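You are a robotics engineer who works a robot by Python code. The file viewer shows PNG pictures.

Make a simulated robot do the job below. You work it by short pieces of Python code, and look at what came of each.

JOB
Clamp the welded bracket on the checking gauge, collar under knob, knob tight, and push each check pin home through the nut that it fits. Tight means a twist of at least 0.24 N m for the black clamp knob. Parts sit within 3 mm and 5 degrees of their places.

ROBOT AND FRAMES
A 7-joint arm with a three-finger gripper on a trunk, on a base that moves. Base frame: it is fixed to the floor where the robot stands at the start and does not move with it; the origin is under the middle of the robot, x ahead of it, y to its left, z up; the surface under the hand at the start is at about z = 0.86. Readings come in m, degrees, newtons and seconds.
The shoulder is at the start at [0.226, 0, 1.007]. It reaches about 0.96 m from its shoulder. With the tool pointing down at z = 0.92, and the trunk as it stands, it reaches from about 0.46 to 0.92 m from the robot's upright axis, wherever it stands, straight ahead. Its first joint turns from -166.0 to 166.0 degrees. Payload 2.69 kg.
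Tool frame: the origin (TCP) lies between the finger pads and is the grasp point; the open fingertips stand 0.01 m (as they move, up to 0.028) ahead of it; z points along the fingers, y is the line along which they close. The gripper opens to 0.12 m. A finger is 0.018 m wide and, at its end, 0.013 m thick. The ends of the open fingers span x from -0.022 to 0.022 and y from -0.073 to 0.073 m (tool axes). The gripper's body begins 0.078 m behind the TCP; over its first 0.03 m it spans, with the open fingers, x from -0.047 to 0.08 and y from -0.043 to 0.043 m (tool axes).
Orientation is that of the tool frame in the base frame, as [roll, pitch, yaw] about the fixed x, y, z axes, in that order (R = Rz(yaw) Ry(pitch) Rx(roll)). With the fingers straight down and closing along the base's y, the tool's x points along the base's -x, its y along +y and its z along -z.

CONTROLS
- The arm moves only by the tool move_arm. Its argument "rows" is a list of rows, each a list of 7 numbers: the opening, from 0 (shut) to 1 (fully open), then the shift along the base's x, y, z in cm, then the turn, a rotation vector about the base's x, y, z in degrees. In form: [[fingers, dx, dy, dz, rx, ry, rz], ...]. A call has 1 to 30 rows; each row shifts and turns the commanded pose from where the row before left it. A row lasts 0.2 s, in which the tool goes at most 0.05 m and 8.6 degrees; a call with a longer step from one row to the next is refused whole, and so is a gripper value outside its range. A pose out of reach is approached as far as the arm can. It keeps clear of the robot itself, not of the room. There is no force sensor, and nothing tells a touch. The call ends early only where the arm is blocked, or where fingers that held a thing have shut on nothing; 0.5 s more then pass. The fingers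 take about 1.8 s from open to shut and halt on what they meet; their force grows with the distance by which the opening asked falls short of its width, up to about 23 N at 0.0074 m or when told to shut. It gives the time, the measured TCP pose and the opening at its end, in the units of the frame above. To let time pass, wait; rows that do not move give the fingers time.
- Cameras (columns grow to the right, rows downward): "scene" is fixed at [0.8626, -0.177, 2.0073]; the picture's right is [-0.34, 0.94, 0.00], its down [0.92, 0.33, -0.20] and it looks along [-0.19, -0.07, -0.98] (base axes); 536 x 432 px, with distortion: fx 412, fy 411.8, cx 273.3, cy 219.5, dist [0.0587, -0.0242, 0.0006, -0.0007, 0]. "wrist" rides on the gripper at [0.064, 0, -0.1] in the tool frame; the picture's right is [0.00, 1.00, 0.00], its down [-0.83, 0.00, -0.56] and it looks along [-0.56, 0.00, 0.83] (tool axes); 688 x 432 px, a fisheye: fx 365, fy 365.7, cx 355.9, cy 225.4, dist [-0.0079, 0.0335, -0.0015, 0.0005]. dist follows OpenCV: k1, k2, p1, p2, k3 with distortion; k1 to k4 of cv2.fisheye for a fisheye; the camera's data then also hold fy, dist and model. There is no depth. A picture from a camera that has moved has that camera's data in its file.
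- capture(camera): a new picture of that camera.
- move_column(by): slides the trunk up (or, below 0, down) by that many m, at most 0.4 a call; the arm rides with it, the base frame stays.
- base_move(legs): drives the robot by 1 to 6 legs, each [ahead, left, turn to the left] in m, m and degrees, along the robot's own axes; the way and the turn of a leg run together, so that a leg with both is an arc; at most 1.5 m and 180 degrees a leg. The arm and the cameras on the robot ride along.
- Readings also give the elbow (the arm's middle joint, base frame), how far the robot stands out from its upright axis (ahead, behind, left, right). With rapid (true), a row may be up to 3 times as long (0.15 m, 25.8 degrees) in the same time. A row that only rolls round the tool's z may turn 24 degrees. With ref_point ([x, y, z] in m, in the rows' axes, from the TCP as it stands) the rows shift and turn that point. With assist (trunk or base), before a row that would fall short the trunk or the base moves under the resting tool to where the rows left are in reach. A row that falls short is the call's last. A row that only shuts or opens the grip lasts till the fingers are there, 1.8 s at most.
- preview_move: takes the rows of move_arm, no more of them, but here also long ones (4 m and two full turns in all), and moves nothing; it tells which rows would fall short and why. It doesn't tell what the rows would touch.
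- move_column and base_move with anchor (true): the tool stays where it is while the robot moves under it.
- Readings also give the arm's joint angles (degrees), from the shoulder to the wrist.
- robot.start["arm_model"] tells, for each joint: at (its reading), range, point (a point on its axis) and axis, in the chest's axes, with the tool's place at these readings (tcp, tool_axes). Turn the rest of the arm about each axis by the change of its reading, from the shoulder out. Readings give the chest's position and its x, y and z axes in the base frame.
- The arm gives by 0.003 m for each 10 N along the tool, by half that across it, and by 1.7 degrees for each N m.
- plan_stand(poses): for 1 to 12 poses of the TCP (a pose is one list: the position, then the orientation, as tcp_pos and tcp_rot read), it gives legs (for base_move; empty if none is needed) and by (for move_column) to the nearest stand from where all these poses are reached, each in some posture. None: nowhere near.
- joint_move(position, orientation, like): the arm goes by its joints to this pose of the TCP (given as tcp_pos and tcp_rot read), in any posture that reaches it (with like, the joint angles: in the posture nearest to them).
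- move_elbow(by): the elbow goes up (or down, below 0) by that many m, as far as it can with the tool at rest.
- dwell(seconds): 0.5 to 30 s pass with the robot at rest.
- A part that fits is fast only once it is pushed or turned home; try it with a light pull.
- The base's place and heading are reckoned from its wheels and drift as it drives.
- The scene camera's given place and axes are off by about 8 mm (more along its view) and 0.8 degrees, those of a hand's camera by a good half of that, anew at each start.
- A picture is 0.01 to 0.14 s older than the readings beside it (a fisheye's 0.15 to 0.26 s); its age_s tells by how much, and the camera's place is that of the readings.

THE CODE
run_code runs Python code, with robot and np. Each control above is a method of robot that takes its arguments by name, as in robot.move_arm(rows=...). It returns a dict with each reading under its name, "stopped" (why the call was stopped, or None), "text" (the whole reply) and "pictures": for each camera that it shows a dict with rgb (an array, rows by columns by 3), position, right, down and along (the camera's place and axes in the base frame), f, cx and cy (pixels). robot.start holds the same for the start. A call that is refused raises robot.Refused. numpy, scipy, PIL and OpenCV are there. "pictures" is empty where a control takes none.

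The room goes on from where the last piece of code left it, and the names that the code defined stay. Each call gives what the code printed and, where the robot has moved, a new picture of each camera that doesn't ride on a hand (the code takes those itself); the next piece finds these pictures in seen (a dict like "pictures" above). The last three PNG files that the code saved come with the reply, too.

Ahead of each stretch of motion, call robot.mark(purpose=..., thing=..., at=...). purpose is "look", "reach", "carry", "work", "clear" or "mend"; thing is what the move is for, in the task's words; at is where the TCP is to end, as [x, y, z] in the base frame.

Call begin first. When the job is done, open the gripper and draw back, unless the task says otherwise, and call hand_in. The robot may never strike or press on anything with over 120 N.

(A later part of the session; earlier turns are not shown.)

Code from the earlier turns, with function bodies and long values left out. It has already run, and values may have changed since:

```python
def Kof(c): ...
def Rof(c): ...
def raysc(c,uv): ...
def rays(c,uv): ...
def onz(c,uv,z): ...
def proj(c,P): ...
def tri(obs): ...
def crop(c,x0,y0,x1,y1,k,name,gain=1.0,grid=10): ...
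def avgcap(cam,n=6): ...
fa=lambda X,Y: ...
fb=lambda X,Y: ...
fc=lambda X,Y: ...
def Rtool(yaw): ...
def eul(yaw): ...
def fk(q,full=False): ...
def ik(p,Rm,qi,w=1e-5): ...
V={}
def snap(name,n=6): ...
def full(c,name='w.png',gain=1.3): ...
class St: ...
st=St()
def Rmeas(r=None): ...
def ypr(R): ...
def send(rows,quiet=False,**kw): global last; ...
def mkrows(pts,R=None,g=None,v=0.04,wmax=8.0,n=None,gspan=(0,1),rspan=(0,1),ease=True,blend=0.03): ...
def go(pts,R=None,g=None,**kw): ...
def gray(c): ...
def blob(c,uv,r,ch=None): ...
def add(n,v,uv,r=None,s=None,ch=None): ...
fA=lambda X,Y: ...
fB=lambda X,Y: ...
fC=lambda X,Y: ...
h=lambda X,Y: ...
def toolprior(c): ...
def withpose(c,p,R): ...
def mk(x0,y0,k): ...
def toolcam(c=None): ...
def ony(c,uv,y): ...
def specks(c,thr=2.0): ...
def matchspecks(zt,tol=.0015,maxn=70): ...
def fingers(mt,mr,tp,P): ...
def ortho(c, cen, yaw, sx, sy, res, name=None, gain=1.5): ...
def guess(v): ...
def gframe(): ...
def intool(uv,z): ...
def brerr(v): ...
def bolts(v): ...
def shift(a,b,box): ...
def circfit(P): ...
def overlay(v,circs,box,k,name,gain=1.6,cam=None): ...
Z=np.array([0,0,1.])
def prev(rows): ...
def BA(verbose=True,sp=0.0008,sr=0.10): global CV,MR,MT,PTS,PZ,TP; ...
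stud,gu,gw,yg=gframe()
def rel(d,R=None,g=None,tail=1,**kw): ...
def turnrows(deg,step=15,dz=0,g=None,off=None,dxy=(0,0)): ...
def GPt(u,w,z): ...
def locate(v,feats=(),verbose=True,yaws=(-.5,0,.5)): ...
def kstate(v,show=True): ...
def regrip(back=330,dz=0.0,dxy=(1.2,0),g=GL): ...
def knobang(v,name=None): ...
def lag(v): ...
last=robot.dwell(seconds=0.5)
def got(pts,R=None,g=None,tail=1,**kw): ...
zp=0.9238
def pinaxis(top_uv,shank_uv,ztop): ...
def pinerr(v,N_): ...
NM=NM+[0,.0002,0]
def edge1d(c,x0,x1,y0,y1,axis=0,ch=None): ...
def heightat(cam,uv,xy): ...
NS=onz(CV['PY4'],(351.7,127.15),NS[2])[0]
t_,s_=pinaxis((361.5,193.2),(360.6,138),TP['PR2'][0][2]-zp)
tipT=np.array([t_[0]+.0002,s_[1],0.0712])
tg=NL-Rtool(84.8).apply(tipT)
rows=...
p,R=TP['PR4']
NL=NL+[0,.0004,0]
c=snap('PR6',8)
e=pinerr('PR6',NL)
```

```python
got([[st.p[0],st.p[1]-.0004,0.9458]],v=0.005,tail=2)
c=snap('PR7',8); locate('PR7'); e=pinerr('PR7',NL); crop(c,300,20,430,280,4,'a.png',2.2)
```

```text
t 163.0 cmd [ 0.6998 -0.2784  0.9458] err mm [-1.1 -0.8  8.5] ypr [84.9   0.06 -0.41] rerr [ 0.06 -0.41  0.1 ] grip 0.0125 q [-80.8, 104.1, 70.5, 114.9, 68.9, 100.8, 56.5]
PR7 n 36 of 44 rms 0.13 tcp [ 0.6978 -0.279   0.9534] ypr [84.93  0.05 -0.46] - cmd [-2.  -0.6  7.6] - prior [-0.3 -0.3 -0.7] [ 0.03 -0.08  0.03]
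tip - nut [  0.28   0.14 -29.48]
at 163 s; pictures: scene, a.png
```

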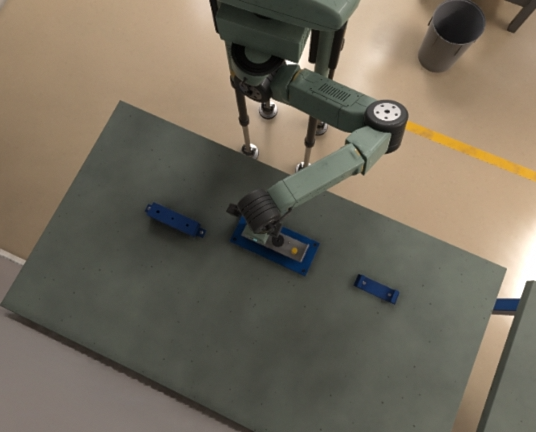

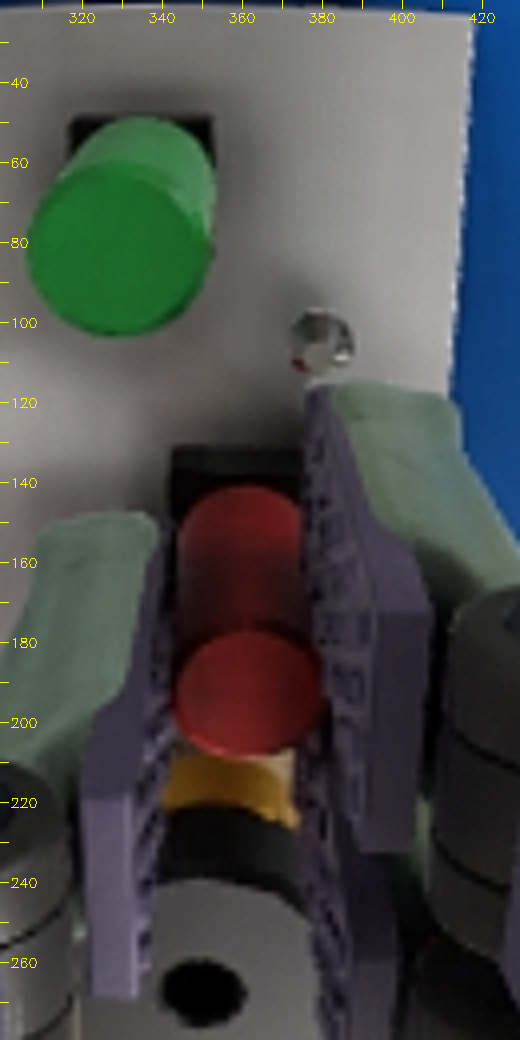

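```python
robot.mark(purpose='clear',thing='red check pin',at=[0.64,-0.40,1.05])
send([[0,0,0,0.6,0,0,0],[0.24,0,0,0,0,0,0]])
c=snap('PR8',6); locate('PR8')
got([[st.p[0],st.p[1],1.02],[0.64,-0.40,1.05]],Rtool(62),1.0,v=0.03,gspan=(.25,1),rspan=(.35,1),tail=2,blend=.025)
c=snap('END',10); locate('END'); full(c,'a.png'); crop(c,270,140,460,350,6,'b.png',1.4)
S1=avgcap('scene',8); crop(S1,130,180,420,320,5,'c.png',1.3); print(last['text'])
```

```text
t 163.9 cmd [ 0.6998 -0.2784  0.9518] err mm [-0.6 -2.4  1.5] ypr [85.   -0.19  0.12] rerr [-0.19  0.12  0.2 ] grip 0.0286 q [-80.7, 104.2, 70.5, 114.9, 68.5, 101.0, 56.4]
PR8 n 32 of 44 rms 0.1 tcp [ 0.6974 -0.2806  0.9524] ypr [84.91 -0.07  0.03] - cmd [-2.4 -2.1  0.6] - prior [-1.2 -0.8 -0.3] [ 0.04 -0.09 -0.07]
t 166.2 cmd [ 0.64 -0.4   1.05] err mm [-1.5 -0.2  0.5] ypr [62.1   0.23  0.22] rerr [0.23 0.22 0.1 ] grip 0.1199 q [-71.9, 112.8, 55.1, 118.6, 51.8, 106.5, 58.5]
END n 54 of 65 rms 0.19 tcp [ 0.6386 -0.4003  1.0497] ypr [62.01  0.35  0.21] - cmd [-1.4 -0.3 -0.3] - prior [ 0.  -0.5 -0.5] [ 0.14 -0.04 -0.11]
time: 166.2
tcp_pos: [0.6385, -0.4002, 1.0505]
tcp_rot: [179.7, 0.1, -117.9]
grip_width: 0.1199
joint angles: [-71.9, 112.8, 55.1, 118.6, 51.8, 106.5, 58.5]
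elbow: [0.4431, -0.1246, 1.1633]
joints allow a turn about the tool's z of: [120.0, -10.0]
trunk travel left (down, up): [-0.584, 0.029]
robot x, y, heading: [0.0868, -0.4221, -0.0]
stands out: [0.624, 0.306, 0.369, 0.306]
chest position: [0.216, -0.4221, 1.0067]
chest axes: [[1.0, 0.0011, 0.0001], [-0.0011, 1.0, 0.0], [-0.0001, 0.0, 1.0]]
at 166 s; pictures: scene, a.png, b.png, c.png
```

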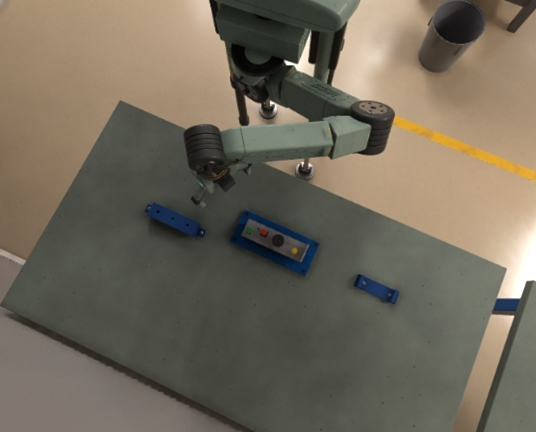

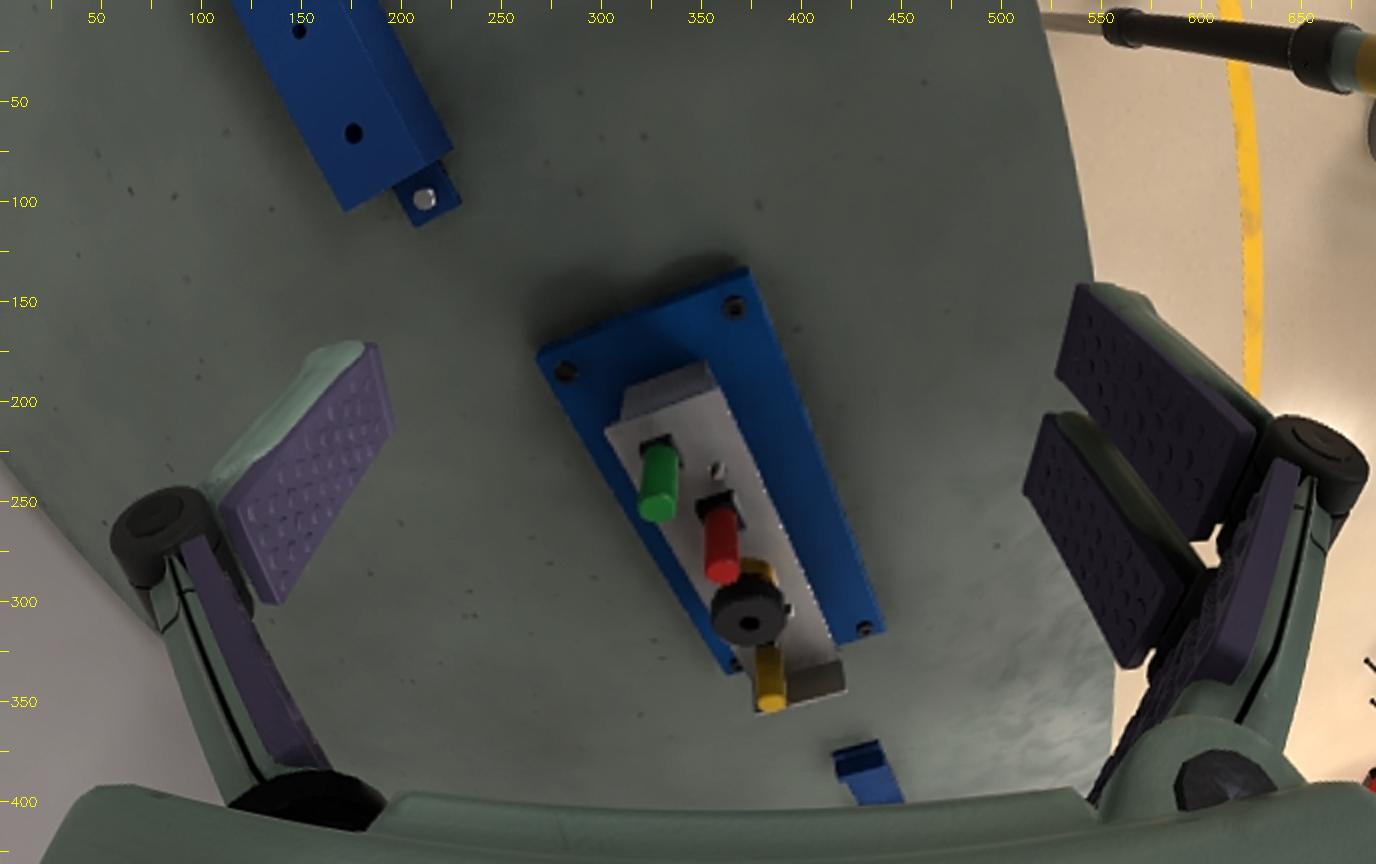

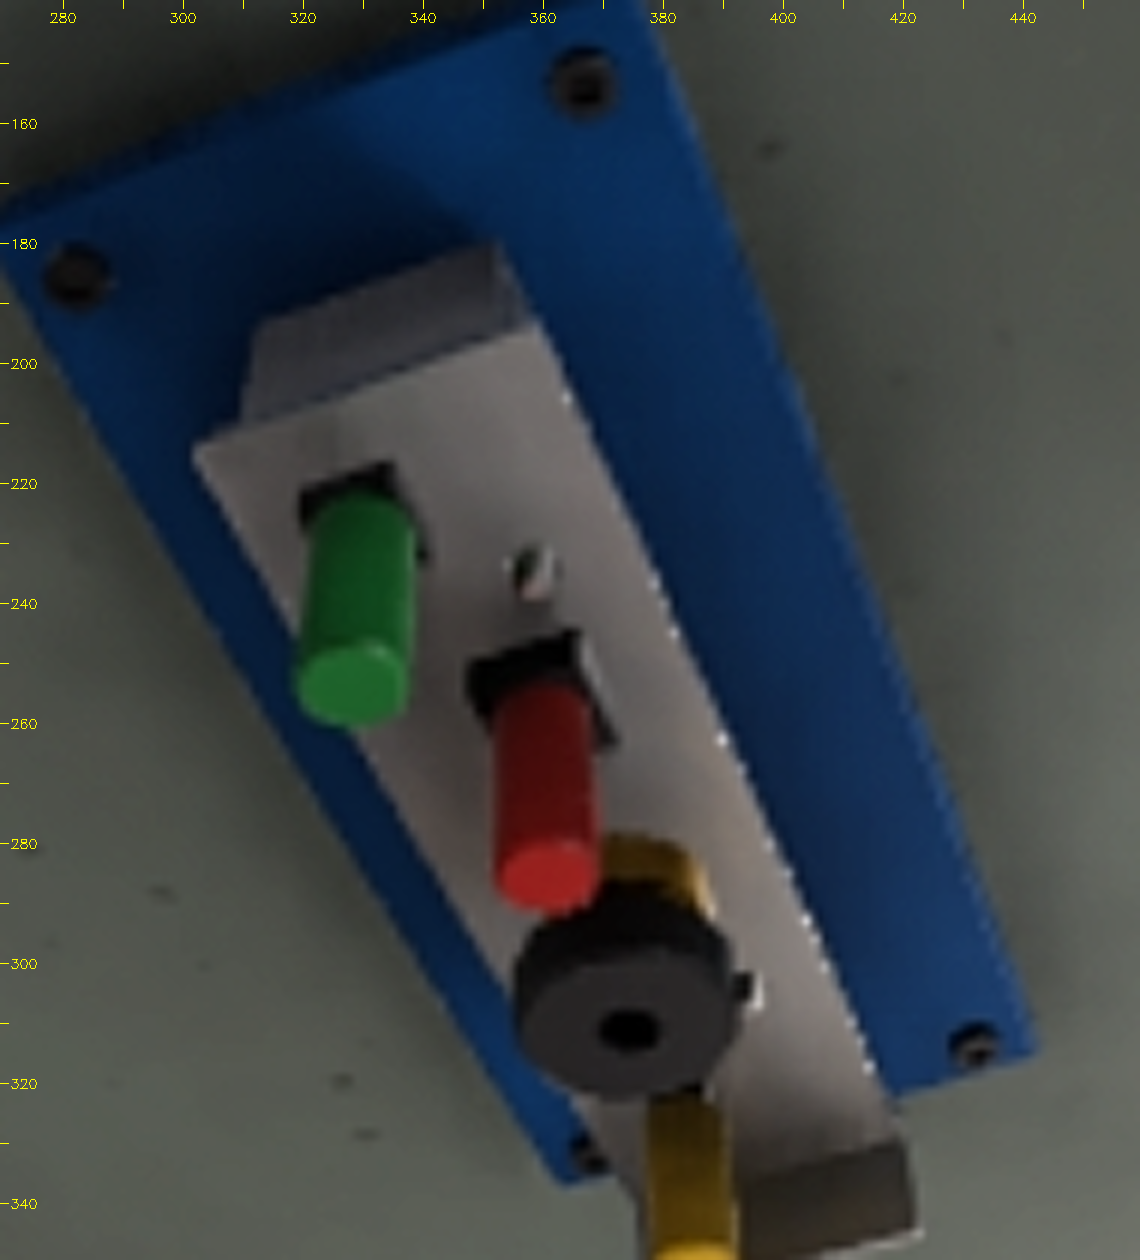

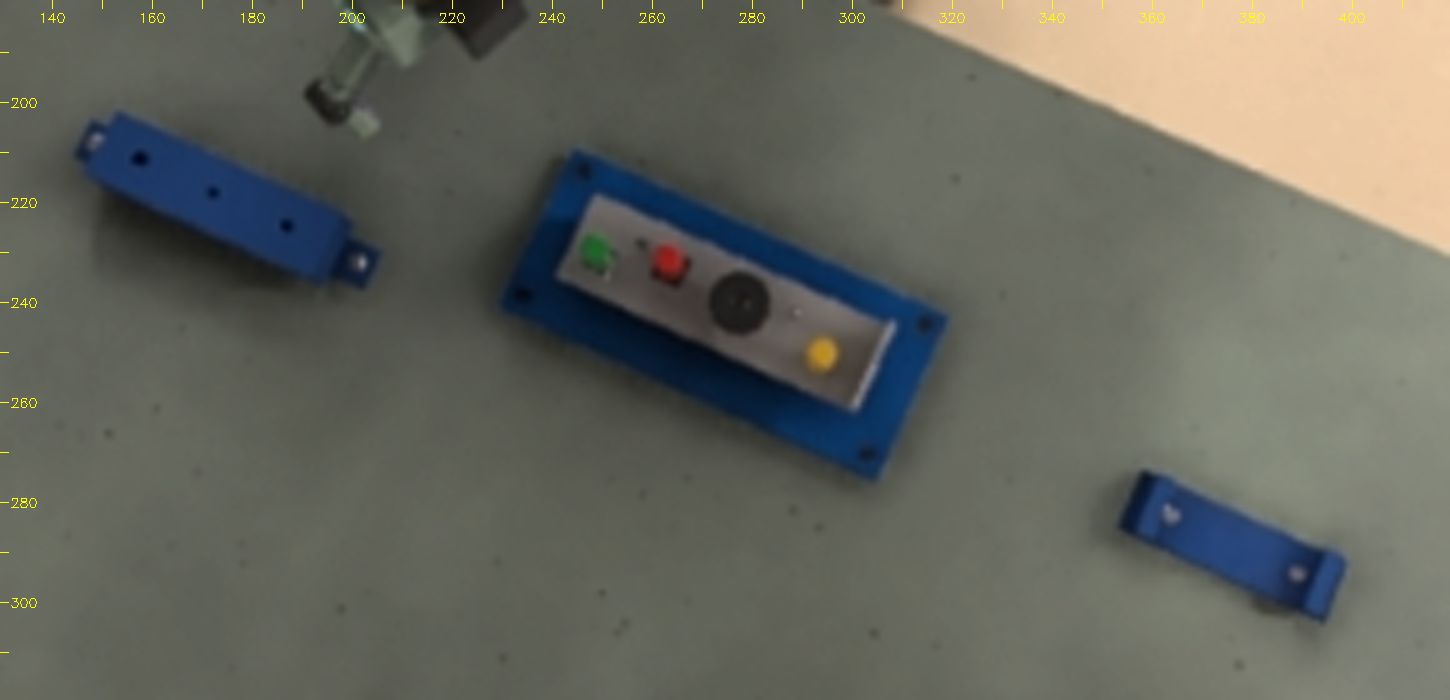

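```python
fe=mk(270,140,6); ce=CV['END']
for nm,uv,N_ in (('green',fe(351,688),NM),('red',fe(546,879),NL),('yellow',h(772,703),NS),('knob',fe(630,1030),stud+.013*Z)):
    print(nm,'top over its seat, mm',((heightat(ce,uv,N_)-N_)*1000).round(1))
Pk=onz(CV['PY4'],[h(*x) for x in [(822,63),(809,100),(778,129),(738,141),(697,130),(667,102),(655,62)]],stud[2]+.029); kc2,kr2=circfit(Pk)
print('knob flats',(np.degrees(np.arctan2(Pk[:,1]-kc2[1],Pk[:,0]-kc2[0]))+15)%30,(kc2-stud[:2])*1000)
```

```text
green top over its seat, mm [-0.1  0.1 32.2]
red top over its seat, mm [ 0.3 -0.2 31.8]
yellow top over its seat, mm [ 0.3 -0.1 31.5]
knob top over its seat, mm [-0.   0.  18.6]
knob flats [10.9321 12.3694 11.1096 11.1678 11.0618 11.5045 11.0704] [ 0.1125 -0.4756]
at 166 s; pictures: none, as the robot has not moved
```

Request:
hand_in()

```text
Handed in.
```

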